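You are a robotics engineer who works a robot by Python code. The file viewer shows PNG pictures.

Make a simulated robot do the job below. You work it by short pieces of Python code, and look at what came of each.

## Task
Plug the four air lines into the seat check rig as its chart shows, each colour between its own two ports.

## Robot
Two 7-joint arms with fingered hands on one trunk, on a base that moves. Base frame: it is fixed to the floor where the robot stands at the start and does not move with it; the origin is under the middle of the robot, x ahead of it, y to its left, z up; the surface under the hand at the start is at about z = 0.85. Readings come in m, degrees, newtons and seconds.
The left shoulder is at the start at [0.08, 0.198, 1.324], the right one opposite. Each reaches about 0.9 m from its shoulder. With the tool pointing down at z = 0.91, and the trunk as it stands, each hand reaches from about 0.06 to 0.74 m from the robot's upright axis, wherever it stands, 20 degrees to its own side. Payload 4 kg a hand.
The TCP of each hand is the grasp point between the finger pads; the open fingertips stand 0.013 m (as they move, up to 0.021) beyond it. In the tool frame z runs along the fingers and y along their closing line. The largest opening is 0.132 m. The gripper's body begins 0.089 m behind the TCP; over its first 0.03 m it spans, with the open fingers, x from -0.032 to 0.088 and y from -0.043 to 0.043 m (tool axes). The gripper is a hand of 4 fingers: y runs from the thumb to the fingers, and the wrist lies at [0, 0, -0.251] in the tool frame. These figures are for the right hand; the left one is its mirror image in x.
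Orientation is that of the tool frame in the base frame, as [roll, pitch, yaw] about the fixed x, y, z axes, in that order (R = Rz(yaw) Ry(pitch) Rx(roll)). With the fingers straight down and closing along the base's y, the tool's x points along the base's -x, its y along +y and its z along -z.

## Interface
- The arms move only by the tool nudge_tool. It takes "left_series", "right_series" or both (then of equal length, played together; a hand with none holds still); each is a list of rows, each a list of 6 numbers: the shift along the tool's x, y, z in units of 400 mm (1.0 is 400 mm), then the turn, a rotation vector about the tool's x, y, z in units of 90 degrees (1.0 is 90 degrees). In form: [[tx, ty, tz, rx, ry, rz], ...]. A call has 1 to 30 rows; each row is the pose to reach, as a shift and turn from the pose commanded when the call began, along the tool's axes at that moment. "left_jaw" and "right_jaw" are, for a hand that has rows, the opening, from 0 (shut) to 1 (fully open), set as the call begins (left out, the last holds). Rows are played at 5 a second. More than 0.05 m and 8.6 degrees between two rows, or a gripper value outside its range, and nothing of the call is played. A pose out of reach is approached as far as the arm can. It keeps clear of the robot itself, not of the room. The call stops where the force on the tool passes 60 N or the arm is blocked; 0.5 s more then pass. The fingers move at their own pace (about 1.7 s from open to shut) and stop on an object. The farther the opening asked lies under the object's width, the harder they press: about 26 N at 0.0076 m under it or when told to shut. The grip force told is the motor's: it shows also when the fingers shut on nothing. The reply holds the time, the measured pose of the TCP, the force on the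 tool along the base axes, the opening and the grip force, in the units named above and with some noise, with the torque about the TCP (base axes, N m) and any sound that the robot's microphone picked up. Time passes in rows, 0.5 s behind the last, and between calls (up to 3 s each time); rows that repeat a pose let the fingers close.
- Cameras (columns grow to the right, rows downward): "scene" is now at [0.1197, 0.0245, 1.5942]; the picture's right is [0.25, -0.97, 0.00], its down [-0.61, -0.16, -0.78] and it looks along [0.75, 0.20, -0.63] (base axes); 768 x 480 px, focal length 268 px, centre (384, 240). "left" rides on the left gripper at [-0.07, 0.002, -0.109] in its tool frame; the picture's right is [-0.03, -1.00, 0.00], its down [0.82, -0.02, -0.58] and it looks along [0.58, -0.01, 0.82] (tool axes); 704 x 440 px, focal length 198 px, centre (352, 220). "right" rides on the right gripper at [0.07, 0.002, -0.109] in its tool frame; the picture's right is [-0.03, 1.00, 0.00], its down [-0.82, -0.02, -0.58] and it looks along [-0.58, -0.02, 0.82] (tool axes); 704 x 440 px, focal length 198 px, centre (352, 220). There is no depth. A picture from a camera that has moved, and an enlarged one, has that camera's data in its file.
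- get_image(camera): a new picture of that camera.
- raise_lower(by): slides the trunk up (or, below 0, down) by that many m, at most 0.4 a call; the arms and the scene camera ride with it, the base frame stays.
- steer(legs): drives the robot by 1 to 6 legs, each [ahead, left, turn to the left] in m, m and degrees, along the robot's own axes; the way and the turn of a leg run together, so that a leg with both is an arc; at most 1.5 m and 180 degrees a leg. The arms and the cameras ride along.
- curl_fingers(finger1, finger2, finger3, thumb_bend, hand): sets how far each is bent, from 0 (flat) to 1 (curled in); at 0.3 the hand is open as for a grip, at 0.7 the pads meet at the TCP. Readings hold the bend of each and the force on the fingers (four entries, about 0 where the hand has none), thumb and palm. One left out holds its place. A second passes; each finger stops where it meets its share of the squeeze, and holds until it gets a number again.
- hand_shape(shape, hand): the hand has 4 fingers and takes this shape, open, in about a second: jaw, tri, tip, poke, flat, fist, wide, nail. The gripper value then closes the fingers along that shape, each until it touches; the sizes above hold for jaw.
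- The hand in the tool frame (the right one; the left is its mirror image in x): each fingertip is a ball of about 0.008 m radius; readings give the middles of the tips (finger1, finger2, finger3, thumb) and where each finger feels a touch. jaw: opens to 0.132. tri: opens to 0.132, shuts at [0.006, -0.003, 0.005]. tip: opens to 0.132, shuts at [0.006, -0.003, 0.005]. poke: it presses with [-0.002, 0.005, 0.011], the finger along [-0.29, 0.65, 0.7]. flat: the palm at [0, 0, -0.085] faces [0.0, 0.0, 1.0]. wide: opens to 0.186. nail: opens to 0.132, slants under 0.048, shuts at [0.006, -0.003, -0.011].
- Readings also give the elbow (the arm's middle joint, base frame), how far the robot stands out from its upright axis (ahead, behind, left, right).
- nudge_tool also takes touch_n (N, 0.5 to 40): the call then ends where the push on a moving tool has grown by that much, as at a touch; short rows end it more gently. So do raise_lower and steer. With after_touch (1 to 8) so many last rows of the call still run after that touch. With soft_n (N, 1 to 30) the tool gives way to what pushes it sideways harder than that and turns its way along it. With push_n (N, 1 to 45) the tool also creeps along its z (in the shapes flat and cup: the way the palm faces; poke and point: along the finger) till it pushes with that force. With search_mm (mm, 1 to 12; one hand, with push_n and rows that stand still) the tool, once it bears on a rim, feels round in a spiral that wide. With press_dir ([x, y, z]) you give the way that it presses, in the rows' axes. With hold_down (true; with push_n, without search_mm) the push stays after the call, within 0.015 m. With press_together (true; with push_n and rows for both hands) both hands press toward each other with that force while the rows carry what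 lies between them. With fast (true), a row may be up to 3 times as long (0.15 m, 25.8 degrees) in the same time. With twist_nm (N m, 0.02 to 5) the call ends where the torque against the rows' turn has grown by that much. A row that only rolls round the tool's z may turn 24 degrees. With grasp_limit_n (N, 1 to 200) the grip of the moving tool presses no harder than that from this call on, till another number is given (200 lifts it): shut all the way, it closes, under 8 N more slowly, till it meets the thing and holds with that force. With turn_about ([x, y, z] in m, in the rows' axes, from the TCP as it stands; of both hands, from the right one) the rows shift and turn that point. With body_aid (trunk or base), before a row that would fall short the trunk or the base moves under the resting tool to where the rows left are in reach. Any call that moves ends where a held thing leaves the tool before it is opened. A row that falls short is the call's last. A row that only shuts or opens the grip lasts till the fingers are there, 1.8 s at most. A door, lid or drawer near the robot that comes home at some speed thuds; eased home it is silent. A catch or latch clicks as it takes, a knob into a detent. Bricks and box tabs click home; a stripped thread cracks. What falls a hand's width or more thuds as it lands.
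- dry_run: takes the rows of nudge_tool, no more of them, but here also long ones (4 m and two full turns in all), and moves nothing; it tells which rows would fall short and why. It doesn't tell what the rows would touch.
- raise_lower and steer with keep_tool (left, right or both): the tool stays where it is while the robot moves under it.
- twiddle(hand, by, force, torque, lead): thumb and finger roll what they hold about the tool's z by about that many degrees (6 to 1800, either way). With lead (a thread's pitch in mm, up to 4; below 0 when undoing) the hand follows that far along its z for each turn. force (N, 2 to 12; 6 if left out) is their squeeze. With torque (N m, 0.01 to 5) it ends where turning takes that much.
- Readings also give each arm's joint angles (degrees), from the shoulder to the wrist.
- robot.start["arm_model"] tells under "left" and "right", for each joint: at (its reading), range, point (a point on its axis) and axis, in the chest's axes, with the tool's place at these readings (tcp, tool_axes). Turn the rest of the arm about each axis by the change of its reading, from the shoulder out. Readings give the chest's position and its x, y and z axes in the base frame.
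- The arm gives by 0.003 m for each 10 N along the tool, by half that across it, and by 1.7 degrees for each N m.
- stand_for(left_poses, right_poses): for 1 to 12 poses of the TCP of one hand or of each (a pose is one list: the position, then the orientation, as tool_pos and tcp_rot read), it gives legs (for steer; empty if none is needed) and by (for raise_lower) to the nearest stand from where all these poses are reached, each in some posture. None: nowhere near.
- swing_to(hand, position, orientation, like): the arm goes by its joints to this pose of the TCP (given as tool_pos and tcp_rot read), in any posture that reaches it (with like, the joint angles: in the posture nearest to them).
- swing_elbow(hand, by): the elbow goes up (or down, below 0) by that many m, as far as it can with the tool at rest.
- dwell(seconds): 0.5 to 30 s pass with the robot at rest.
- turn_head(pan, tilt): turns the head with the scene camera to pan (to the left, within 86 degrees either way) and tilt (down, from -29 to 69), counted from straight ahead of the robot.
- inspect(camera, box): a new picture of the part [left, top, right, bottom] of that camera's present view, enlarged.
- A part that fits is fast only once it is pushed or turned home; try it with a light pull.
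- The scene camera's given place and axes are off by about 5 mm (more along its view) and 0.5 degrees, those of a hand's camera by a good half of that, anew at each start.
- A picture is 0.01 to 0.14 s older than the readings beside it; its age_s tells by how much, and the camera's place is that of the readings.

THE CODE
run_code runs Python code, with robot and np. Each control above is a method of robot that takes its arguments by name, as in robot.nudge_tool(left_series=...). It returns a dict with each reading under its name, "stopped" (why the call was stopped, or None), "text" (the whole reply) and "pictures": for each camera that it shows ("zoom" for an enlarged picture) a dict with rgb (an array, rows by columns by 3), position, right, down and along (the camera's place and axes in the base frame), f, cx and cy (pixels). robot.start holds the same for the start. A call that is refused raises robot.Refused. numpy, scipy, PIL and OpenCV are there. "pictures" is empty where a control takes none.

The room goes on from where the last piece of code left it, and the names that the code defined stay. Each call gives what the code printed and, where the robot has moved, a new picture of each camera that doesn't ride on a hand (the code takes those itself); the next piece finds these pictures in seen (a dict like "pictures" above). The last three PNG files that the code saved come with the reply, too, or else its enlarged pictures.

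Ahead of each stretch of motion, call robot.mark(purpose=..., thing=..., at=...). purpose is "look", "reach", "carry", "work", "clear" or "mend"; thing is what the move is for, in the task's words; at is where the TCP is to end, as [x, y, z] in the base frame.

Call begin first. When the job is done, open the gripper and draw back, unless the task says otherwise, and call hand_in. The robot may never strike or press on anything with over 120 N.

Request:
begin()

```text
The code runs in /workdir/runs/start0.
t: 0.0
left_tool_pos: [0.3412, 0.4411, 0.9861]
left_tcp_rot: [-179.9, -0.1, 180.0]
left_ft_force: [-0.9, 0.4, 0.2]
left_torque: [0.03, 0.0, -0.02]
left_finger_gap: 0.132
left_grasp_force: 0.0
left_shape: jaw
left_bend: [0.3, 0.3, 0.3, 0.3]
left_finger forces: [0.0, 0.0, 0.0, 0.0, 0.0, 0.1]
left_fingertips: [[-0.0181, 0.0744, 0.0043], [0.0184, 0.074, 0.0052], [0.0177, -0.0747, 0.0044], [-0.0169, -0.0742, 0.0052]]
left_joint angles: [43.0, -33.9, 92.3, 59.7, 105.9, 163.9, 152.8]
left_elbow: [0.1271, 0.2457, 1.1261]
right_tool_pos: [0.6617, 0.0216, 1.1263]
right_tcp_rot: [-180.0, -0.1, 180.0]
right_ft_force: [0.2, 0.4, -0.6]
right_torque: [-0.01, -0.01, -0.02]
right_finger_gap: 0.1321
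right_grasp_force: 0.1
right_shape: jaw
right_bend: [0.3, 0.3, 0.3, 0.3]
right_finger forces: [0.0, 0.0, 0.0, 0.1, 0.0, 0.0]
right_fingertips: [[0.0179, 0.074, 0.0045], [-0.018, 0.0735, 0.0051], [-0.0184, -0.0742, 0.0045], [0.0177, -0.0738, 0.0042]]
right_joint angles: [-20.6, 68.2, 16.8, 30.2, 114.9, 153.9, 45.5]
right_elbow: [0.3849, -0.0835, 1.2818]
trunk travel left (down, up): [-0.733, 0.107]
robot x, y, heading: [0.0006, 0.0018, 0.0]
stands out: [0.723, 0.275, 0.524, 0.284]
chest position: [0.0035, 0.0008, 1.3234]
chest axes: [[1.0, 0.0, -0.0026], [0.0, 1.0, -0.0012], [0.0026, 0.0012, 1.0]]
head pan, tilt: [14.8, 38.8]
at 0 s; pictures: scene
```

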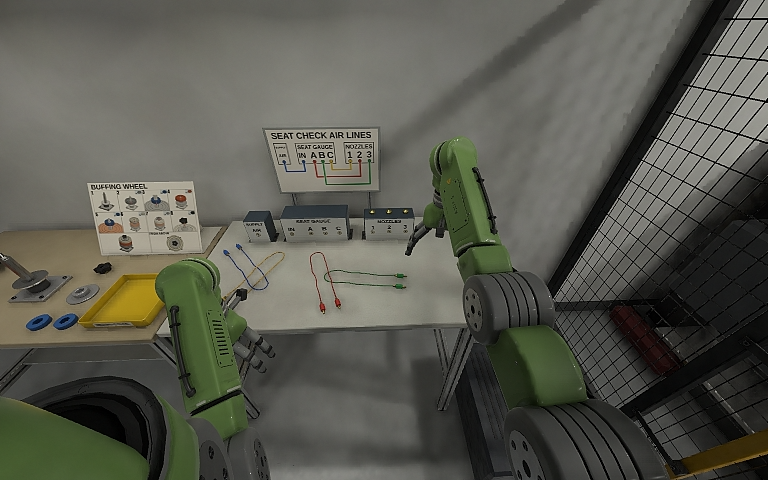

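```python
import numpy as np, json
from PIL import Image
print(robot.start.keys())
print(json.dumps(robot.start['arm_model'], default=str))
def save(p,name):
    Image.fromarray(np.asarray(p['rgb']).astype(np.uint8)).save(name)
def info(p):
    return {k:(np.round(v,4).tolist() if k!='rgb' else np.asarray(v).shape) for k,v in p.items() if not isinstance(v,str)}
print(info(robot.start['pictures']['scene']))
r1=robot.inspect(camera='scene',box=[256,120,390,204]); z1=r1['pictures']['zoom']; print(info(z1)); save(z1,'a.png')
r2=robot.inspect(camera='scene',box=[236,190,420,260]); z2=r2['pictures']['zoom']; print(info(z2)); save(z2,'b.png')
r3=robot.inspect(camera='scene',box=[210,220,420,330]); z3=r3['pictures']['zoom']; print(info(z3)); save(z3,'c.png')
print(r3['text'])
```

```text
dict_keys(['stopped', 'text', 't', 'left_tool_pos', 'left_tcp_rot', 'left_ft_force', 'left_torque', 'left_finger_gap', 'left_grasp_force', 'left_shape', 'left_bend', 'left_finger forces', 'left_fingertips', 'left_joint angles', 'left_elbow', 'right_tool_pos', 'right_tcp_rot', 'right_ft_force', 'right_torque', 'right_finger_gap', 'right_grasp_force', 'right_shape', 'right_bend', 'right_finger forces', 'right_fingertips', 'right_joint angles', 'right_elbow', 'trunk travel left (down, up)', 'robot x, y, heading', 'stands out', 'chest position', 'chest axes', 'head pan, tilt', 'pictures', 'arm_model'])
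{"left": {"at": [43.04, -33.9, 92.29, 59.74, 105.86, 163.89, 152.78], "range": [[-107.0, 107.0], [-66.0, 124.0], [-26.0, 95.0], [2.0, 147.0], [-164.0, 164.0], [-164.0, 164.0], [-172.0, 172.0]], "point": [[0.0763, 0.1958, 0.1006], [0.0766, 0.1959, 0.0006], [0.0085, 0.1322, -0.1391], [0.1269, 0.2427, -0.196], [0.2023, 0.3131, -0.1815], [0.3357, 0.4379, -0.0832], [0.336, 0.438, -0.1532]], "axis": [[-0.0026, -0.0012, 1.0], [0.6825, -0.7309, 0.0009], [0.6825, -0.7309, 0.0009], [0.6825, -0.7309, 0.0009], [-0.6434, -0.6014, -0.4737], [-0.7722, -0.3967, 0.4964], [-0.0041, -0.0014, 1.0]], "slides": [false, false, false, false, false, false, false], "tcp": [0.3368, 0.4382, -0.3345], "tool_axes": [[-1.0, 0.0001, -0.0041], [0.0001, 1.0, 0.0014], [0.0041, 0.0014, -1.0]]}, "right": {"at": [-20.62, 68.15, 16.8, 30.2, 114.86, 153.9, 45.5], "range": [[-107.0, 107.0], [-66.0, 124.0], [-26.0, 95.0], [2.0, 147.0], [-164.0, 164.0], [-164.0, 164.0], [-172.0, 172.0]], "point": [[0.0763, -0.1992, 0.1001], [0.0766, -0.1991, 0.0001], [0.2226, -0.1442, -0.062], [0.3821, -0.0842, -0.0404], [0.4791, -0.0476, -0.0312], [0.6547, 0.0184, 0.0575], [0.655, 0.0185, -0.0125]], "axis": [[0.0026, 0.0012, -1.0], [0.3522, -0.9359, -0.0002], [0.3522, -0.9359, -0.0002], [0.3522, -0.9359, -0.0002], [0.8461, 0.3183, 0.4275], [0.6093, 0.6184, -0.4963], [0.0044, 0.0018, -1.0]], "slides": [false, false, false, false, false, false, false], "tcp": [0.6558, 0.0189, -0.1938], "tool_axes": [[-1.0, 0.0002, -0.0044], [0.0002, 1.0, 0.0018], [0.0044, 0.0018, -1.0]]}}
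{'position': [0.1197, 0.0245, 1.5942], 'right': [0.2549, -0.967, 0.0005], 'down': [-0.6085, -0.1608, -0.7771], 'along': [0.7515, 0.1977, -0.6294], 'f': 267.5, 'cx': 384.0, 'cy': 240.0, 'age_s': 0.027, 'rgb': (480, 768, 3)}
{'position': [0.1197, 0.0245, 1.5942], 'right': [0.2549, -0.967, 0.0005], 'down': [-0.6085, -0.1608, -0.7771], 'along': [0.7515, 0.1977, -0.6294], 'f': 1528.8, 'cx': 732.6, 'cy': 685.7, 'age_s': 0.027, 'rgb': (480, 768, 3)}
{'position': [0.1197, 0.0245, 1.5942], 'right': [0.2549, -0.967, 0.0005], 'down': [-0.6085, -0.1608, -0.7771], 'along': [0.7515, 0.1977, -0.6294], 'f': 1116.7, 'cx': 617.7, 'cy': 302.6, 'age_s': 0.027, 'rgb': (480, 768, 3)}
{'position': [0.1197, 0.0245, 1.5942], 'right': [0.2549, -0.967, 0.0005], 'down': [-0.6085, -0.1608, -0.7771], 'along': [0.7515, 0.1977, -0.6294], 'f': 978.4, 'cx': 636.3, 'cy': 112.0, 'age_s': 0.027, 'rgb': (480, 768, 3)}
3.66 times; it has an f, cx and cy of its own
at 0 s; pictures: a.png, b.png, c.png
```

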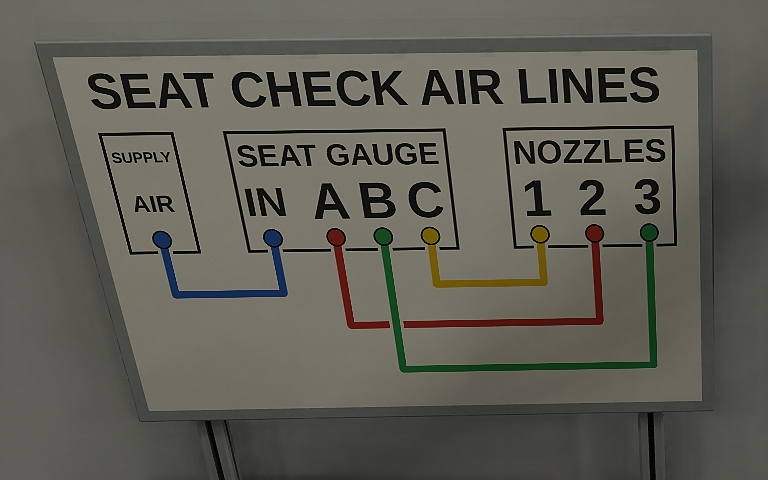

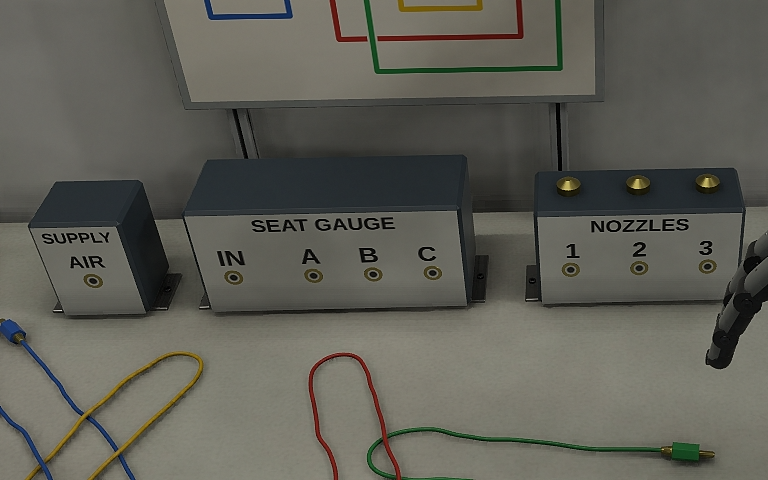

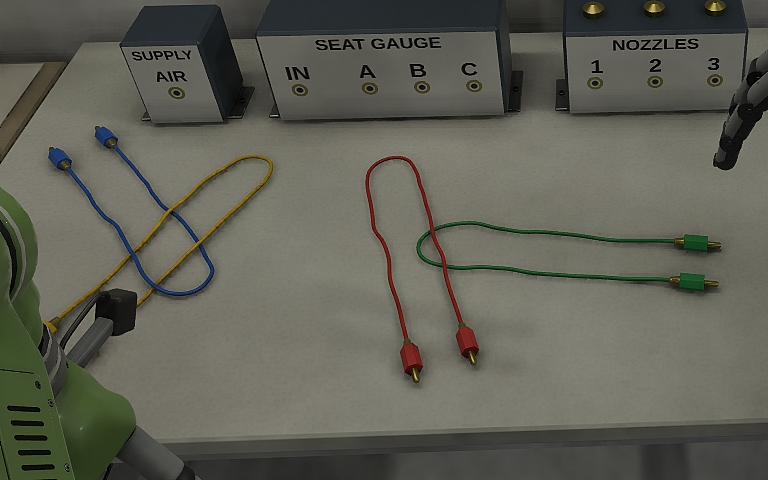

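```python
L0=robot.get_image(camera='left')['pictures']['left']; R0=robot.get_image(camera='right')['pictures']['right']
print(info(L0)); print(info(R0))
save(L0,'a.png'); save(R0,'b.png')
z=robot.inspect(camera='scene',box=[300,262,420,327])['pictures']['zoom']; print(info(z)); save(z,'c.png')
```

```text
{'position': [0.4125, 0.4433, 1.0955], 'right': [0.0237, -0.9997, 0.0001], 'down': [-0.8149, -0.0192, 0.5794], 'along': [-0.5792, -0.0139, -0.8151], 'f': 197.6, 'cx': 352.0, 'cy': 220.0, 'age_s': 0.043, 'rgb': (440, 704, 3)}
{'position': [0.5918, 0.0236, 1.2351], 'right': [0.0249, 0.9997, -0.0005], 'down': [0.8157, -0.02, 0.5781], 'along': [0.5779, -0.0147, -0.816], 'f': 197.6, 'cx': 352.0, 'cy': 220.0, 'age_s': 0.044, 'rgb': (440, 704, 3)}
{'position': [0.1197, 0.0245, 1.5942], 'right': [0.2549, -0.967, 0.0005], 'down': [-0.6085, -0.1608, -0.7771], 'along': [0.7515, 0.1977, -0.6294], 'f': 1712.3, 'cx': 537.6, 'cy': -108.8, 'age_s': 0.027, 'rgb': (480, 768, 3)}
at 0 s; pictures: a.png, b.png, c.png
```

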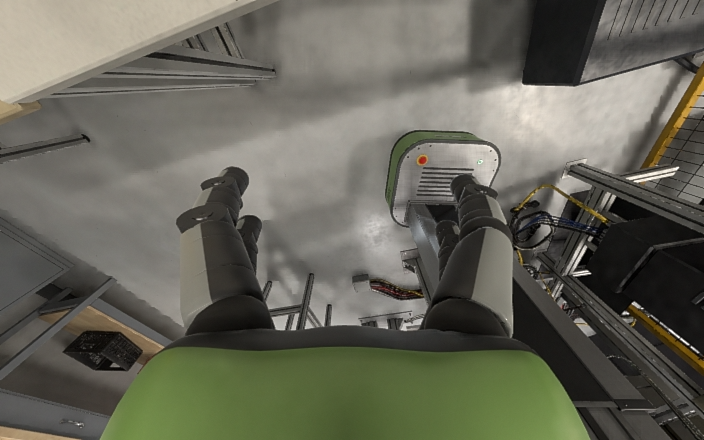

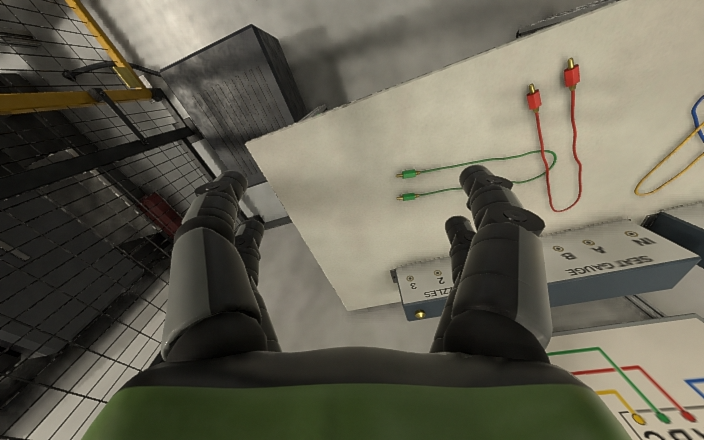

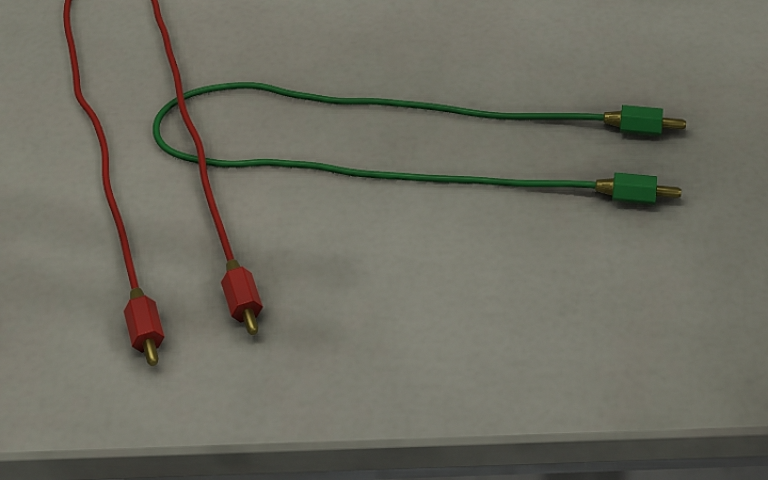

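```python
from PIL import ImageDraw
def ray(p,u,v):
    d=np.array(p['along'])+np.array(p['right'])*(u-p['cx'])/p['f']+np.array(p['down'])*(v-p['cy'])/p['f']
    return np.array(p['position'],float), d/np.linalg.norm(d)
def onz(p,u,v,z):
    o,d=ray(p,u,v); return o+d*(z-o[2])/d[2]
def proj(p,X):
    q=np.array(X)-np.array(p['position']); a=q@np.array(p['along'])
    return np.array([p['cx']+p['f']*(q@np.array(p['right']))/a, p['cy']+p['f']*(q@np.array(p['down']))/a])
def tri(*obs):
    A=np.zeros((3,3));b=np.zeros(3);rs=[]
    for p,u,v in obs:
        o,d=ray(p,u,v);M=np.eye(3)-np.outer(d,d);A+=M;b+=M@o;rs.append((o,M))
    X=np.linalg.solve(A,b)
    return X,[round(float(np.linalg.norm(M@(X-o))),4) for o,M in rs]
def zoom(cam,box,name=None):
    z=robot.inspect(camera=cam,box=[int(b) for b in box])['pictures']['zoom']
    if name: save(z,name)
    return z
np.set_printoptions(precision=4,suppress=True)
zr1=zoom('right',[500,45,617,118],'a.png'); print(info(zr1))
zr2=zoom('right',[370,150,487,223],'b.png'); print(info(zr2))
zr3=zoom('right',[540,205,680,292],'c.png'); print(info(zr3))
zs1=z
```

```text
{'position': [0.5918, 0.0236, 1.2351], 'right': [0.0249, 0.9997, -0.0005], 'down': [0.8157, -0.02, 0.5781], 'along': [0.5779, -0.0147, -0.816], 'f': 1188.7, 'cx': -890.5, 'cy': 1053.4, 'age_s': 0.044, 'rgb': (440, 704, 3)}
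{'position': [0.5918, 0.0236, 1.2351], 'right': [0.0249, 0.9997, -0.0005], 'down': [0.8157, -0.02, 0.5781], 'along': [0.5779, -0.0147, -0.816], 'f': 1188.7, 'cx': -108.3, 'cy': 421.6, 'age_s': 0.044, 'rgb': (440, 704, 3)}
{'position': [0.5918, 0.0236, 1.2351], 'right': [0.0249, 0.9997, -0.0005], 'down': [0.8157, -0.02, 0.5781], 'along': [0.5779, -0.0147, -0.816], 'f': 993.4, 'cx': -945.4, 'cy': 76.7, 'age_s': 0.044, 'rgb': (440, 704, 3)}
at 0 s; pictures: a.png, b.png, c.png
```

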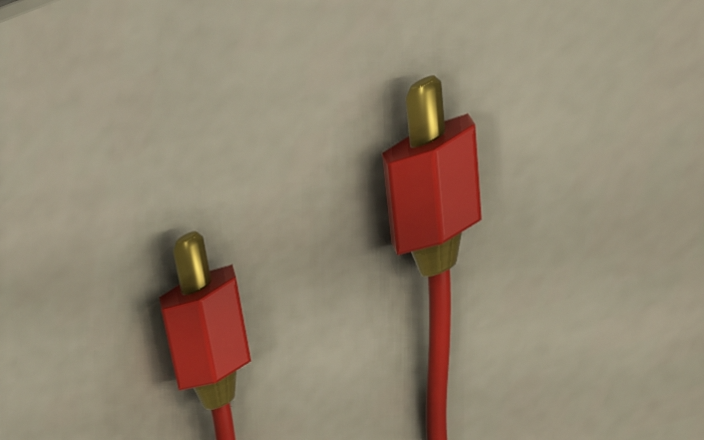

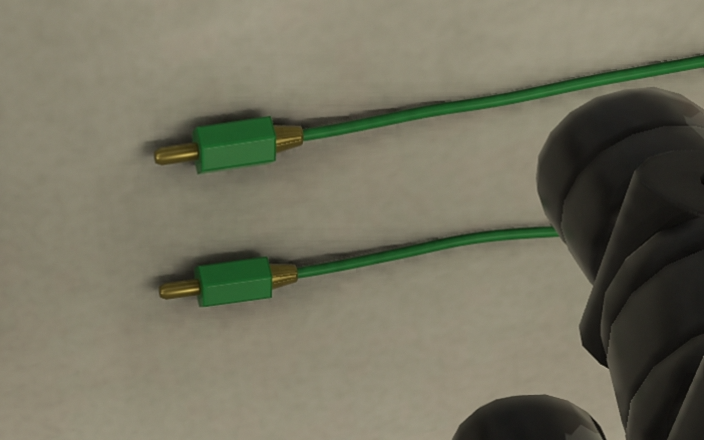

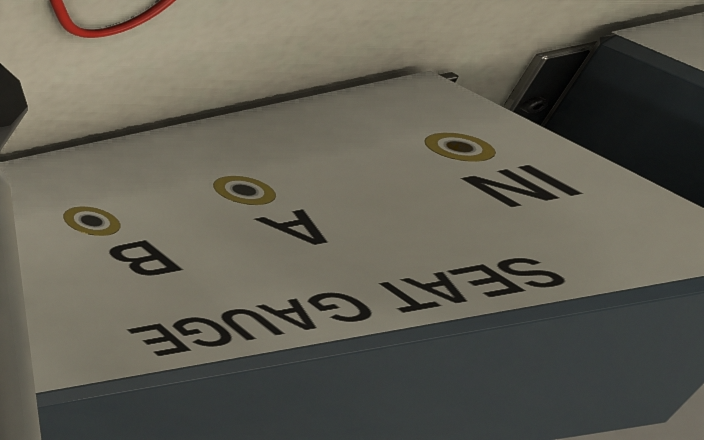

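```python
zs2=zoom('scene',[240,190,368,270],'a.png'); print(info(zs2))
zs3=zoom('scene',[310,190,438,270],'b.png'); print(info(zs3))
zr4=zoom('right',[380,250,497,323],'c.png'); print(info(zr4))
# plugs tips
print('red L tip',tri((zs1,152,364),(zr1,426,77)))
print('red R tip',tri((zs1,253,333),(zr1,189,233)))
print('red L tail',tri((zs1,136,289),(zr1,438,275)))
print('red R tail',tri((zs1,232,261),(zr1,220,407)))
print('green far tip',tri((zs1,686,124),(zr2,160,291)))
print('green near tip',tri((zs1,681,192),(zr2,155,157)))
print('green far tail',tri((zs1,604,118),(zr2,297,272)))
print('green near tail',tri((zs1,596,185),(zr2,303,135)))
print('IN',tri((z2,233.5,277.5),(zr3,460,146.5)))
print('A',tri((z2,313,275.5),(zr3,244,190)))
print('B',tri((z2,373,274),(zr3,92,220.5)))
```

```text
{'position': [0.1197, 0.0245, 1.5942], 'right': [0.2549, -0.967, 0.0005], 'down': [-0.6085, -0.1608, -0.7771], 'along': [0.7515, 0.1977, -0.6294], 'f': 1605.2, 'cx': 864.0, 'cy': 300.0, 'age_s': 0.027, 'rgb': (480, 768, 3)}
{'position': [0.1197, 0.0245, 1.5942], 'right': [0.2549, -0.967, 0.0005], 'down': [-0.6085, -0.1608, -0.7771], 'along': [0.7515, 0.1977, -0.6294], 'f': 1605.2, 'cx': 444.0, 'cy': 300.0, 'age_s': 0.027, 'rgb': (480, 768, 3)}
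{'position': [0.5918, 0.0236, 1.2351], 'right': [0.0249, 0.9997, -0.0005], 'down': [0.8157, -0.02, 0.5781], 'along': [0.5779, -0.0147, -0.816], 'f': 1188.7, 'cx': -168.5, 'cy': -180.1, 'age_s': 0.044, 'rgb': (440, 704, 3)}
red L tip (array([0.5738, 0.3442, 0.8637]), [0.0015, 0.0015])
red R tip (array([0.6039, 0.3017, 0.8646]), [0.0015, 0.0015])
red L tail (array([0.6148, 0.3723, 0.8635]), [0.0015, 0.0015])
red R tail (array([0.6443, 0.3303, 0.8644]), [0.0015, 0.0015])
green far tip (array([0.7954, 0.1129, 0.874 ]), [0.0019, 0.0019])
green near tip (array([0.7467, 0.1063, 0.8722]), [0.0016, 0.0016])
green far tail (array([0.7917, 0.1604, 0.8698]), [0.0017, 0.0017])
green near tail (array([0.7415, 0.1534, 0.8699]), [0.0014, 0.0014])
IN (array([0.8817, 0.6258, 0.9028]), [0.0022, 0.0022])
A (array([0.9057, 0.5502, 0.9022]), [0.0023, 0.0023])
B (array([0.9224, 0.4919, 0.9029]), [0.0025, 0.0025])
at 0 s; pictures: a.png, b.png, c.png
```

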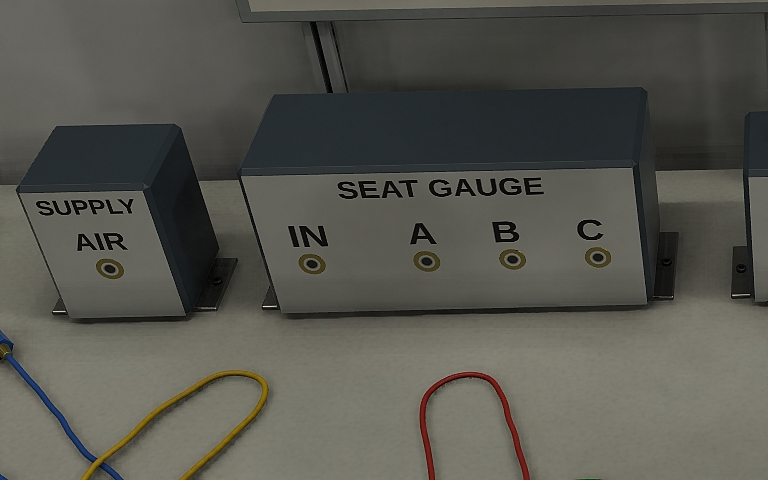

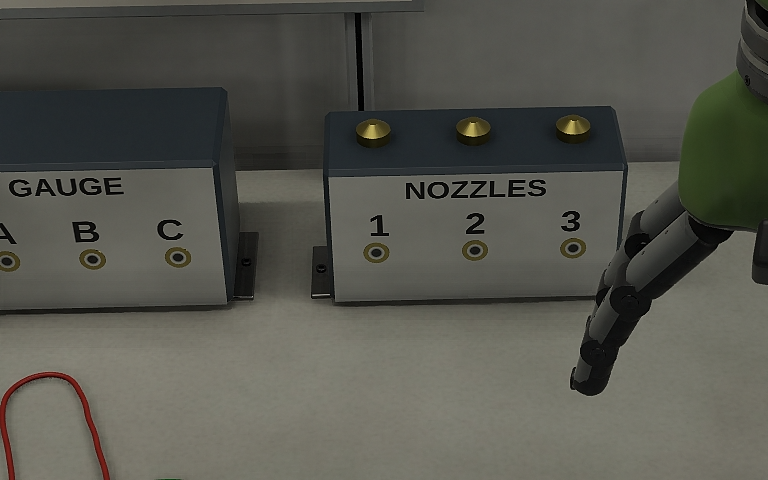

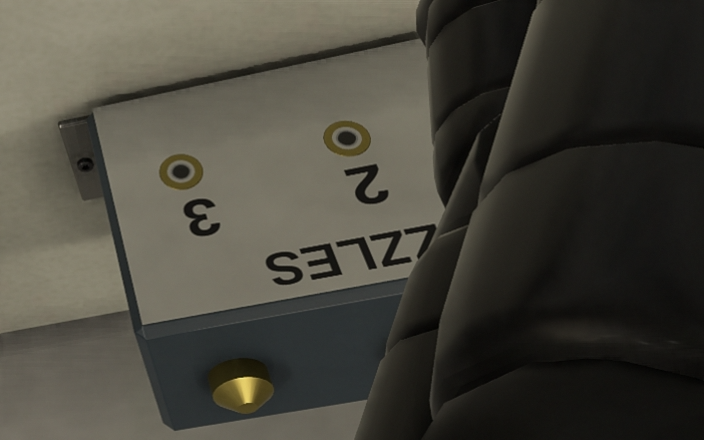

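```python
S0=robot.start['pictures']['scene']
print('2',tri((zs3,474.5,250),(zr4,346.5,138)))
print('3',tri((zs3,572.5,248),(zr4,180.5,171.5)))
pp={'AIR':(zs2,109.5,268.5),'IN':(zs2,312,264),'A':(zs2,426.5,261.5),'B':(zs2,512,259.5),'C':(zs2,597.5,257.5),'1':(zs3,376.5,252.5),'2':(zs3,474.5,250),'3':(zs3,572.5,248)}
for k,(p,u,v) in pp.items(): print(k,onz(p,u,v,0.90))
print('box feet')
for p,u,v in [(zs2,70,318),(zs2,186,316),(zs2,284,313),(zs2,645,304),(zs3,336,301),(zs3,590,296)]: print(onz(p,u,v,0.85))
print('table')
for u,v in [(158,334),(300,329),(466,323),(232,221),(445,216)]: print(onz(S0,u,v,0.85))
print('blue', [onz(z3,u,v,0.86) for u,v in [(97,127),(115,146),(51,148),(70,170)]])
print('yellow', [onz(z3,u,v,0.86) for u,v in [(58,320),(140,303),(268,160)]])
zb=zoom('scene',[200,236,328,316],'a.png')
zt=zoom('scene',[120,280,560,480],'b.png')
zr5=zoom('right',[587,70,704,210],'c.png')
```

```text
2 (array([1.0067, 0.2355, 0.8984]), [0.0027, 0.0027])
3 (array([1.035 , 0.1696, 0.8924]), [0.0026, 0.0026])
AIR [0.8469 0.765  0.9   ]
IN [0.888  0.6299 0.9   ]
A [0.9113 0.553  0.9   ]
B [0.9289 0.4955 0.9   ]
C [0.9466 0.4378 0.9   ]
1 [0.9883 0.3028 0.9   ]
2 [1.009  0.2359 0.9   ]
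3 [1.0293 0.1687 0.9   ]
box feet
[0.8409 0.8105 0.85  ]
[0.8644 0.7304 0.85  ]
[0.8857 0.6633 0.85  ]
[0.9627 0.4125 0.85  ]
[0.9868 0.3348 0.85  ]
[1.0404 0.1551 0.85  ]
table
[0.3854 0.8143 0.85  ]
[0.5127 0.3998 0.85  ]
[ 0.6676 -0.1026  0.85  ]
[0.9616 1.0072 0.85  ]
[1.2691 0.0133 0.85  ]
blue [array([0.8082, 0.8579, 0.86  ]), array([0.7844, 0.8153, 0.86  ]), array([0.7628, 0.8836, 0.86  ]), array([0.7367, 0.837 , 0.86  ])]
yellow [array([0.5552, 0.7034, 0.86  ]), array([0.5927, 0.6417, 0.86  ]), array([0.8077, 0.6335, 0.86  ])]
at 0 s; pictures: a.png, b.png, c.png
```

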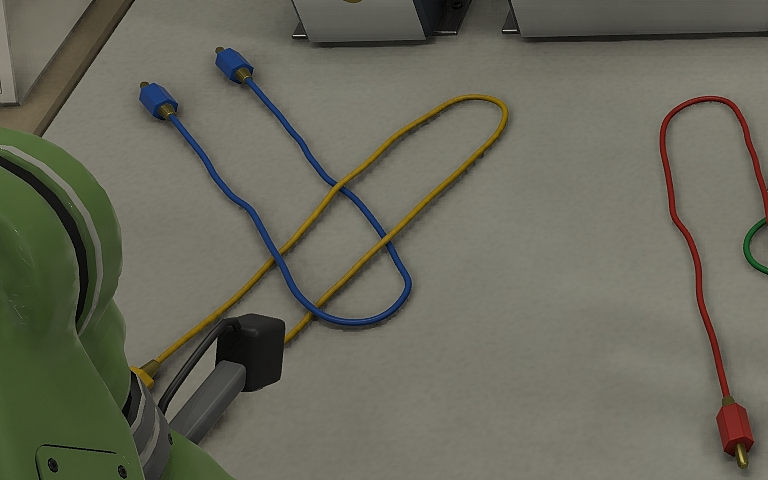

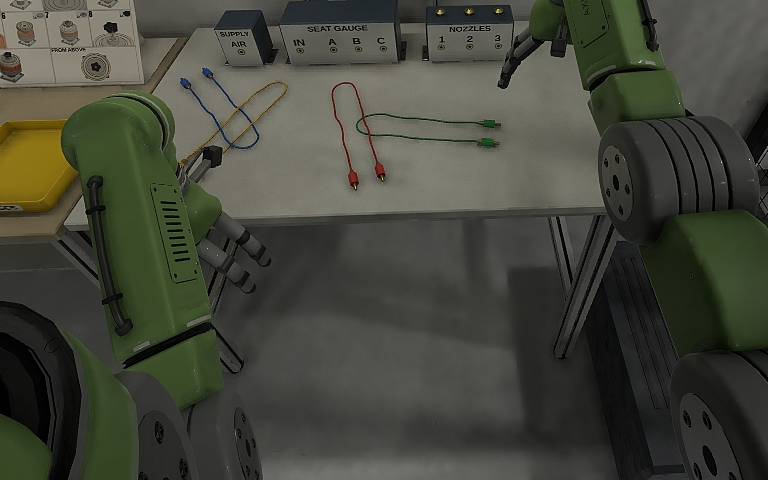

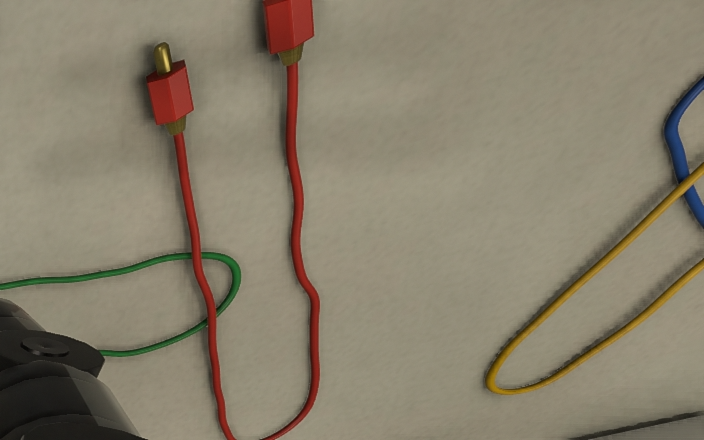

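```python
from scipy.spatial.transform import Rotation as Rot
from scipy.optimize import least_squares
AM=robot.start['arm_model']
def Rz(a): return Rot.from_euler('z',a,degrees=True).as_matrix()
def rpy2R(r): return Rot.from_euler('xyz',r,degrees=True).as_matrix()
def R2rpy(R): return Rot.from_matrix(R).as_euler('xyz',degrees=True)
def axrot(ax,t):
    ax=np.array(ax,float); ax/=np.linalg.norm(ax); K=np.array([[0,-ax[2],ax[1]],[ax[2],0,-ax[0]],[-ax[1],ax[0],0]])
    return np.eye(3)+np.sin(t)*K+(1-np.cos(t))*K@K
def fk(h,q,pts=False):
    m=AM[h]; R=np.eye(3); t=np.zeros(3); P=[];A=[]
    for i in range(7):
        p=np.array(m['point'][i]); P.append(R@p+t); A.append(R@np.array(m['axis'][i]))
        Ri=axrot(m['axis'][i],np.radians(q[i]-m['at'][i]))
        t=R@(p-Ri@p)+t; R=R@Ri
    pos=R@np.array(m['tcp'])+t; Rt=R@np.array(m['tool_axes']).T
    return (pos,Rt,np.array(P),np.array(A)) if pts else (pos,Rt)
for h in ['left','right']:
    p,R=fk(h,AM[h]['at']); C=np.array(robot.start['chest axes']).T
    print(C@p+robot.start['chest position'],R2rpy(C@R))
def ik(h,pos,R,q0,it=60):
    lo,hi=np.array(AM[h]['range']).T; q=np.array(q0,float)
    for k in range(it):
        p,Rt,P,A=fk(h,q,True)
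        e=np.r_[pos-p,0.25*Rot.from_matrix(R@Rt.T).as_rotvec()]
        if np.linalg.norm(e)<2e-4: return q,True
        J=np.vstack([np.cross(A,p-P).T,0.25*A.T])
        W=np.ones(7)
        for _ in range(3):
            Jw=J*W
            dq=np.degrees(Jw.T@np.linalg.solve(Jw@Jw.T+1e-4*np.eye(6),e))*W
            bad=((q+dq>hi-1)&(dq>0)&(q>hi-1.5))|((q+dq<lo+1)&(dq<0)&(q<lo+1.5))
            if not bad.any(): break
            W[bad]=0
        dq*=min(1,20/max(1e-9,np.abs(dq).max()))
        q=np.clip(q+dq,lo+1,hi-1)
    return q,False
def toolR(h,yaw,tilt,camback=True):
    # plug points along yaw; fingers lean forward by tilt; camera behind
    d=np.array([np.cos(np.radians(yaw)),np.sin(np.radians(yaw)),0]); t=np.radians(tilt)
    z=np.sin(t)*d-np.cos(t)*np.array([0,0,1.]); fwd=np.cos(t)*d+np.sin(t)*np.array([0,0,1.])
    s=-1 if (h=='right')==camback else 1
    x=s*fwd; return np.c_[x,np.cross(z,x),z]
RIG=17.0
def W(u,v,z): return Rz(RIG)@np.array([u,v,z])
def UV(X): return Rz(-RIG)@np.array(X)
rng=np.random.default_rng(0)
def sols(h,pos,R,n=14):
    lo,hi=np.array(AM[h]['range']).T; out=[]
    for k in range(n):
        q0=rng.uniform(lo,hi); q0[:4]=[0,30,40,50]
        q,ok=ik(h,pos,R,q0)
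        if ok and not any(np.abs(q[4:]-o[4:]).max()<40 for o in out): out.append(q)
    return out
stand=np.array([0.30,0.20,1.3234])
tasks={'redL':(0.675,0.17,0.86,197),'redR':(0.69,0.12,0.86,198),'gF':(0.80,-0.10,0.86,-102),'gN':(0.75,-0.09,0.86,-100),'bl1':(1.005,0.567,0.86,44),'bl2':(0.969,0.603,0.86,44),'y1':(0.72,0.52,0.86,150),'y2':(0.71,0.465,0.86,150),
'AIR':(1.02,0.484,0.9,0),'IN':(1.02,0.343,0.9,0),'A':(1.02,0.262,.9,0),'C':(1.02,0.142,.9,0),'1':(1.02,0,.9,0),'3':(1.02,-0.14,.9,0)}
for k,(u,v,z,yaw) in tasks.items():
    for h in ['left','right']:
        s=sols(h,np.array([u,v,z])-stand,toolR(h,yaw,30))
        print(k,h,[np.round(x).astype(int).tolist() for x in s])
```

```text
[0.3394 0.4386 0.9875] [179.9885   0.0859 179.9943]
[0.6588 0.0195 1.1279] [179.9656   0.1031 179.9885]
redL left [[-24, -4, 65, 30, 140, 149, -105], [-24, -5, 73, 19, 75, -141, -171]]
redL right [[-26, -2, 71, 19, 115, 160, -150], [-26, -2, 71, 19, 76, -160, 171]]
redR left [[-29, 11, 42, 43, 139, 153, -102]]
redR right [[-20, -4, 78, 9, 64, -151, 155], [-20, -4, 77, 12, 116, 153, -152]]
gF left [[-40, 52, -3, 37, 53, -86, -133], [-40, 84, -25, 4, -163, 62, -7]]
gF right [[-3, -5, 59, 41, 16, -127, 56], [-3, 9, 23, 73, 93, 143, 129]]
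gN left [[-43, 25, 32, 34, 52, -89, -124]]
gN right [[-5, -7, 37, 76, 26, -144, 62], [-5, 22, -22, 111, 81, 156, 115]]
bl1 left [[9, 28, 48, 3, 142, 65, 116], [9, 29, 25, 37, 4, -79, -29]]
bl1 right []
bl2 left [[13, 17, 61, 3, 0, -65, -35], [13, 29, 7, 64, 139, 88, 96]]
bl2 right []
y1 left [[8, -4, 61, 36, 49, -158, 116], [8, -4, 60, 37, 90, 159, 157]]
y1 right []
y2 left [[1, -9, 69, 32, 54, -160, 125], [1, -9, 68, 34, 90, 162, 162]]
y2 right [[-42, 62, -2, 16, 61, -104, -170]]
AIR left [[10, 26, 21, 56, 31, -87, -74], [10, 26, 19, 58, 159, 88, 55]]
AIR right []
IN left [[-6, 36, -4, 75, 24, -92, -57], [-6, 45, -21, 83, 150, 92, 69]]
IN right []
A left [[-15, 21, 45, 28, 14, -77, -52]]
A right [[-27, 51, -7, 52, 10, -82, -38], [-27, 48, 0, 48, 143, 82, 95]]
C left [[-26, 44, 8, 44, 10, -81, -39], [-26, 39, 22, 30, 144, 77, 98]]
C right [[-15, 48, -22, 78, 146, 90, 79], [-15, 23, 38, 36, 15, -80, -51]]
1 left []
1 right [[0, 33, 0, 73, 27, -92, -63]]
3 left []
3 right [[15, 29, 18, 54, 33, -87, -80], [15, 41, -9, 72, 161, 90, 48]]
at 0 s; pictures: none, as the robot has not moved
```

```python
import time
def ikm(h,pos,R,q0):
    # best-margin solution in the branch of q0 (min-norm IK plus null-space centring)
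    lo,hi=np.array(AM[h]['range']).T
    q,ok=ik(h,pos,R,q0)
    if not ok: return q,-1
    def marg(q): return np.minimum(q-lo,hi-q)
    for k in range(12):
        p,Rt,P,A=fk(h,q,True); J=np.vstack([np.cross(A,p-P).T,0.25*A.T])
        n=np.linalg.svd(J)[2][-1]
        best=None
        for s in (-6,6,-2,2):
            c=np.sum(np.exp(-marg(q+s*n)/8))
            if best is None or c<best[0]: best=(c,s)
        if best[0]>=np.sum(np.exp(-marg(q)/8)): break
        q2,ok=ik(h,pos,R,q+best[1]*n)
        if not ok: break
        q=q2
    return q,marg(q).min()
T={'right':{'redL':((0.675,0.17,0.86,197),[-26,-2,71,19,115,150,-150]),'redR':((0.69,0.12,0.86,198),[-26,-2,71,19,115,150,-150]),'gF':((0.80,-0.10,0.86,-102),[-3,9,23,73,93,143,129]),'gN':((0.75,-0.09,0.86,-100),[-3,9,23,73,93,143,129]),
 'A':((1.02,0.262,.9,0),[-27,48,0,48,143,82,95]),'3':((1.02,-0.14,.9,0),[15,41,-9,72,150,90,48])},
 'left':{'bl1':((1.005,0.567,0.86,44),[9,28,28,33,142,75,116]),'bl2':((0.969,0.603,0.86,44),[9,28,28,33,142,75,116]),'y1':((0.72,0.52,0.86,150),[8,-4,60,37,90,150,157]),'y2':((0.71,0.465,0.86,150),[8,-4,60,37,90,150,157]),
 'AIR':((1.02,0.484,0.9,0),[10,26,19,58,150,88,55]),'1':((1.02,0,.9,0),[-26,39,22,30,144,77,98])}}
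t0=time.time()
print([k for h in T for k in T[h]])
for su,sv,sz in [(0.30,0.12,0),(0.33,0.12,0),(0.36,0.12,0),(0.33,0.15,0),(0.36,0.15,0),(0.33,0.12,0.04),(0.36,0.12,0.04),(0.36,0.12,0.08),(0.33,0.12,-0.04)]:
    st=np.array([su,sv,1.3234+sz]); out=[]
    for h in T:
        for k,((u,v,z,yaw),q0) in T[h].items():
            q,m=ikm(h,np.array([u,v,z])-st,toolR(h,yaw,28),q0); out.append(int(m))
    print(su,sv,sz,out,round(time.time()-t0))
```

```text
['redL', 'redR', 'gF', 'gN', 'A', '3', 'bl1', 'bl2', 'y1', 'y2', 'AIR', '1']
0.3 0.12 0 [13, 12, 24, 23, -1, 8, 19, 18, 15, 11, 2, 19] 0
0.33 0.12 0 [13, 12, 23, 21, 22, 10, 20, 19, 15, 11, 4, 23] 1
0.36 0.12 0 [12, 11, 22, 19, 26, 12, 21, 20, 15, 11, 5, 26] 1
0.33 0.15 0 [12, 11, 25, 23, 23, 8, 22, 21, 13, 8, 6, 22] 1
0.36 0.15 0 [11, 10, 24, 21, 26, 10, 23, 22, 13, 8, 7, 25] 1
0.33 0.12 0.04 [18, 17, 25, 24, -1, 6, 17, 16, 16, 12, -1, 20] 2
0.36 0.12 0.04 [18, 17, 24, 22, 23, 8, 18, 16, 16, 12, 2, 23] 2
0.36 0.12 0.08 [23, 22, 22, 23, 21, 4, 16, 14, 16, 12, -1, 21] 2
0.33 0.12 -0.04 [7, 6, 19, 15, 25, 14, 23, 22, 12, 8, 7, 25] 2
at 0 s; pictures: none, as the robot has not moved
```

```python
tgt=W(0.345,0.14,0)
leg=Rz(-8.5)@(tgt-np.array([0.0006,0.0018,0]))/0.9963
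robot.mark(purpose='reach',thing='air lines on the table',at=(tgt+Rz(17)@np.array([0.661,0.02,1.126])).tolist())
r=robot.steer(legs=[[float(leg[0]),float(leg[1]),17.0]])
print(r['text'])
```

```text
t: 3.1
left_tool_pos: [0.4839, 0.7595, 0.9853]
left_tcp_rot: [-179.7, -0.2, -162.7]
left_ft_force: [-0.7, 0.7, 0.2]
left_torque: [-0.02, -0.01, -0.01]
left_finger_gap: 0.132
left_grasp_force: 0.0
left_shape: jaw
left_bend: [0.3, 0.3, 0.3, 0.3]
left_finger forces: [0.0, 0.0, 0.1, 0.1, 0.0, 0.0]
left_fingertips: [[-0.0181, 0.0744, 0.0043], [0.0184, 0.074, 0.0052], [0.0177, -0.0747, 0.0044], [-0.0169, -0.0742, 0.0052]]
left_joint angles: [43.0, -33.7, 92.3, 59.4, 105.8, 163.9, 152.7]
left_elbow: [0.3387, 0.5086, 1.1279]
right_tool_pos: [0.9132, 0.4549, 1.1248]
right_tcp_rot: [-180.0, -0.3, -162.8]
right_ft_force: [-0.1, -0.1, 0.0]
right_torque: [0.03, -0.03, 0.04]
right_finger_gap: 0.1321
right_grasp_force: 0.1
right_shape: jaw
right_bend: [0.3, 0.3, 0.3, 0.3]
right_finger forces: [0.0, 0.0, 0.0, 0.0, 0.0, 0.0]
right_fingertips: [[0.0179, 0.074, 0.0045], [-0.018, 0.0735, 0.0051], [-0.0184, -0.0742, 0.0045], [0.0177, -0.0738, 0.0042]]
right_joint angles: [-20.7, 68.4, 16.5, 30.1, 114.9, 153.8, 45.6]
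right_elbow: [0.6791, 0.2712, 1.2819]
trunk travel left (down, up): [-0.733, 0.107]
robot x, y, heading: [0.289, 0.2361, 17.6]
stands out: [0.724, 0.275, 0.525, 0.283]
chest position: [0.2926, 0.2391, 1.3244]
chest axes: [[0.9547, 0.2975, -0.0035], [-0.2975, 0.9547, -0.0018], [0.0028, 0.0028, 1.0]]
head pan, tilt: [14.8, 38.8]
at 3 s; pictures: scene
```

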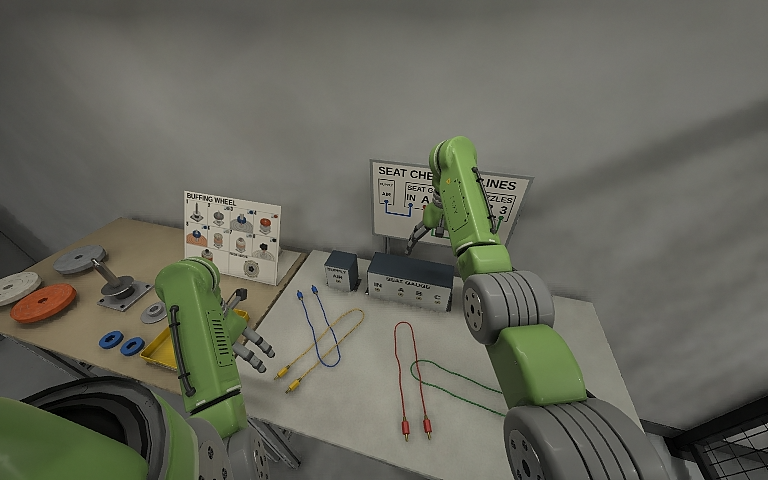

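```python
last=r
S1=seen['scene']; print(info(S1))
L1=robot.get_image(camera='left')['pictures']['left']; R1=robot.get_image(camera='right')['pictures']['right']
print(info(L1)); print(info(R1))
save(L1,'a.png'); save(R1,'b.png')
s1red=zoom('scene',[354,385,482,465],'c.png'); print(info(s1red))
```

```text
{'position': [0.3956, 0.2961, 1.5941], 'right': [0.531, -0.8473, 0.0009], 'down': [-0.5336, -0.3352, -0.7764], 'along': [0.6582, 0.4118, -0.6302], 'f': 267.5, 'cx': 384.0, 'cy': 240.0, 'age_s': 0.032, 'rgb': (480, 768, 3)}
{'position': [0.5497, 0.7803, 1.0945], 'right': [0.3223, -0.9466, 0.0037], 'down': [-0.7716, -0.2605, 0.5802], 'along': [-0.5483, -0.1899, -0.8144], 'f': 197.6, 'cx': 352.0, 'cy': 220.0, 'age_s': 0.048, 'rgb': (440, 704, 3)}
{'position': [0.8468, 0.4354, 1.2346], 'right': [-0.2724, 0.9622, -0.0015], 'down': [0.7865, 0.2236, 0.5758], 'along': [0.5543, 0.1557, -0.8176], 'f': 197.6, 'cx': 352.0, 'cy': 220.0, 'age_s': 0.016, 'rgb': (440, 704, 3)}
{'position': [0.3956, 0.2961, 1.5941], 'right': [0.531, -0.8473, 0.0009], 'down': [-0.5336, -0.3352, -0.7764], 'along': [0.6582, 0.4118, -0.6302], 'f': 1605.2, 'cx': 180.0, 'cy': -870.0, 'age_s': 0.032, 'rgb': (480, 768, 3)}
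at 3 s; pictures: a.png, b.png, c.png
```

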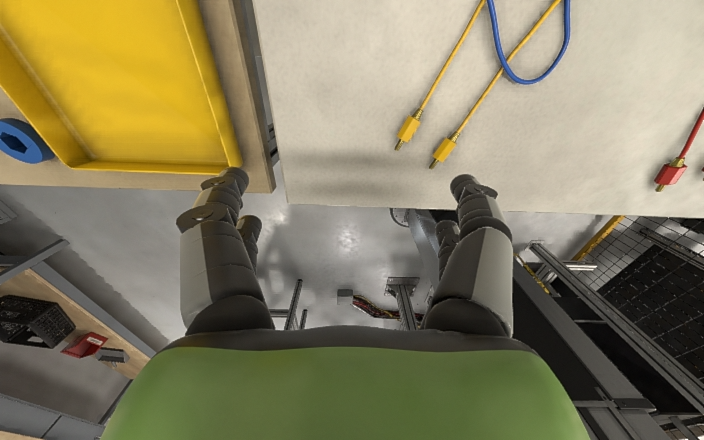

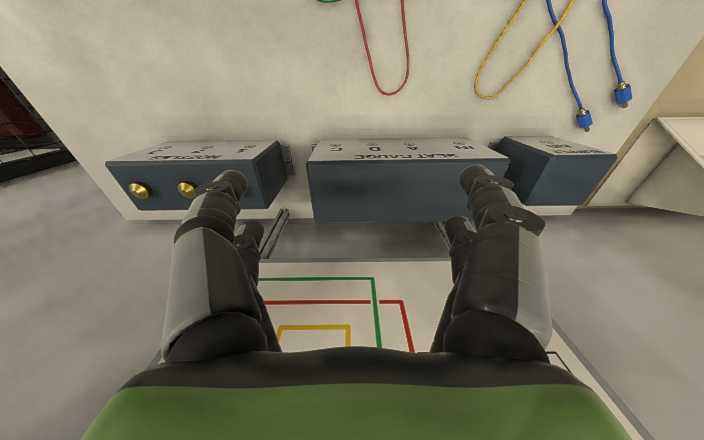

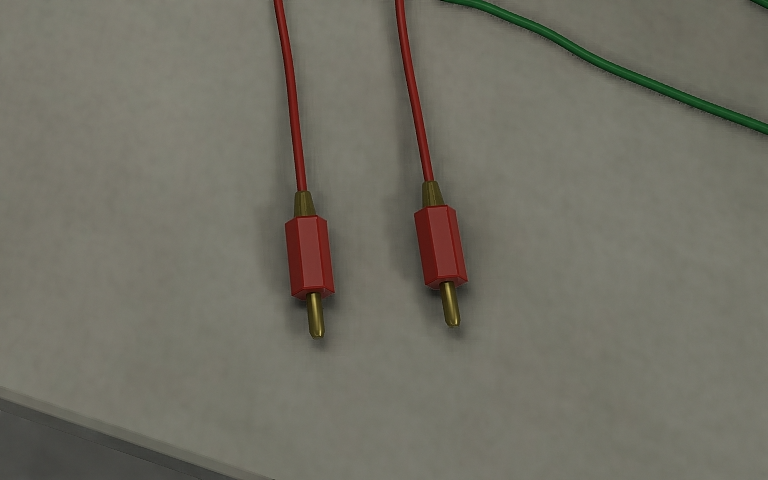

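```python
s1y=zoom('scene',[240,335,368,415],'a.png')
s1b=zoom('scene',[270,250,398,330],'b.png')
l1y=zoom('left',[370,102,487,175],'c.png')
s1p=zoom('scene',[350,250,478,330])
r1a=zoom('right',[315,115,432,188]); r1b=zoom('right',[420,115,560,202]); r1c=zoom('right',[140,115,257,188]); r1bl=zoom('right',[545,68,662,141])
l1r=zoom('left',[587,135,704,208])
```

```text
at 3 s; pictures: a.png, b.png, c.png
```

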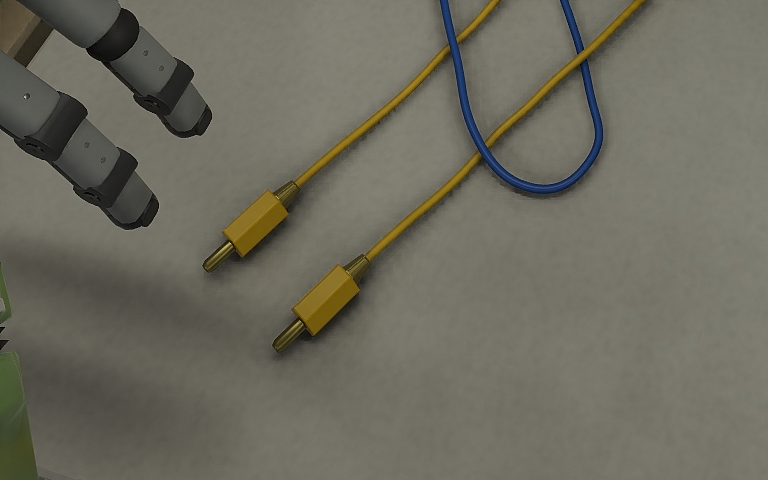

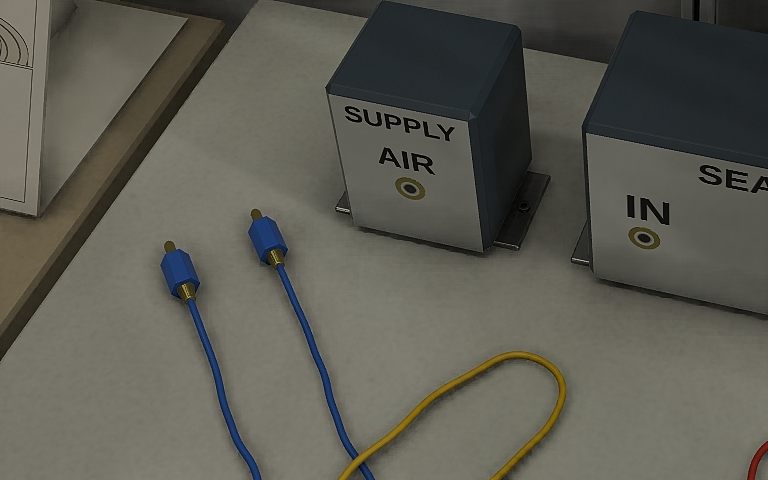

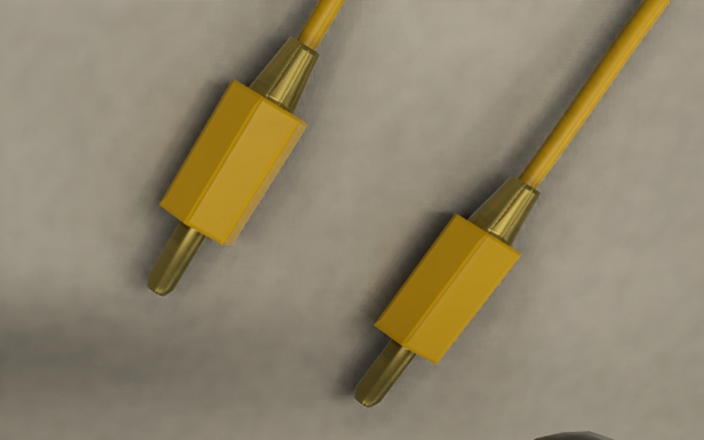

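```python
def mosaic(ps,name,cols=2):
    ims=[Image.fromarray(np.asarray(p['rgb']).astype(np.uint8)) if isinstance(p,dict) else p for p in ps]
    w=max(i.width for i in ims);h=max(i.height for i in ims); rows=(len(ims)+cols-1)//cols
    M=Image.new('RGB',(w*cols,h*rows))
    for k,i in enumerate(ims): M.paste(i,((k%cols)*w,(k//cols)*h))
    M.save(name)
save(s1p,'a.png'); mosaic([r1a,r1b,r1c,l1r],'b.png'); save(r1bl,'c.png')
```

```text
at 3 s; pictures: a.png, b.png, c.png
```

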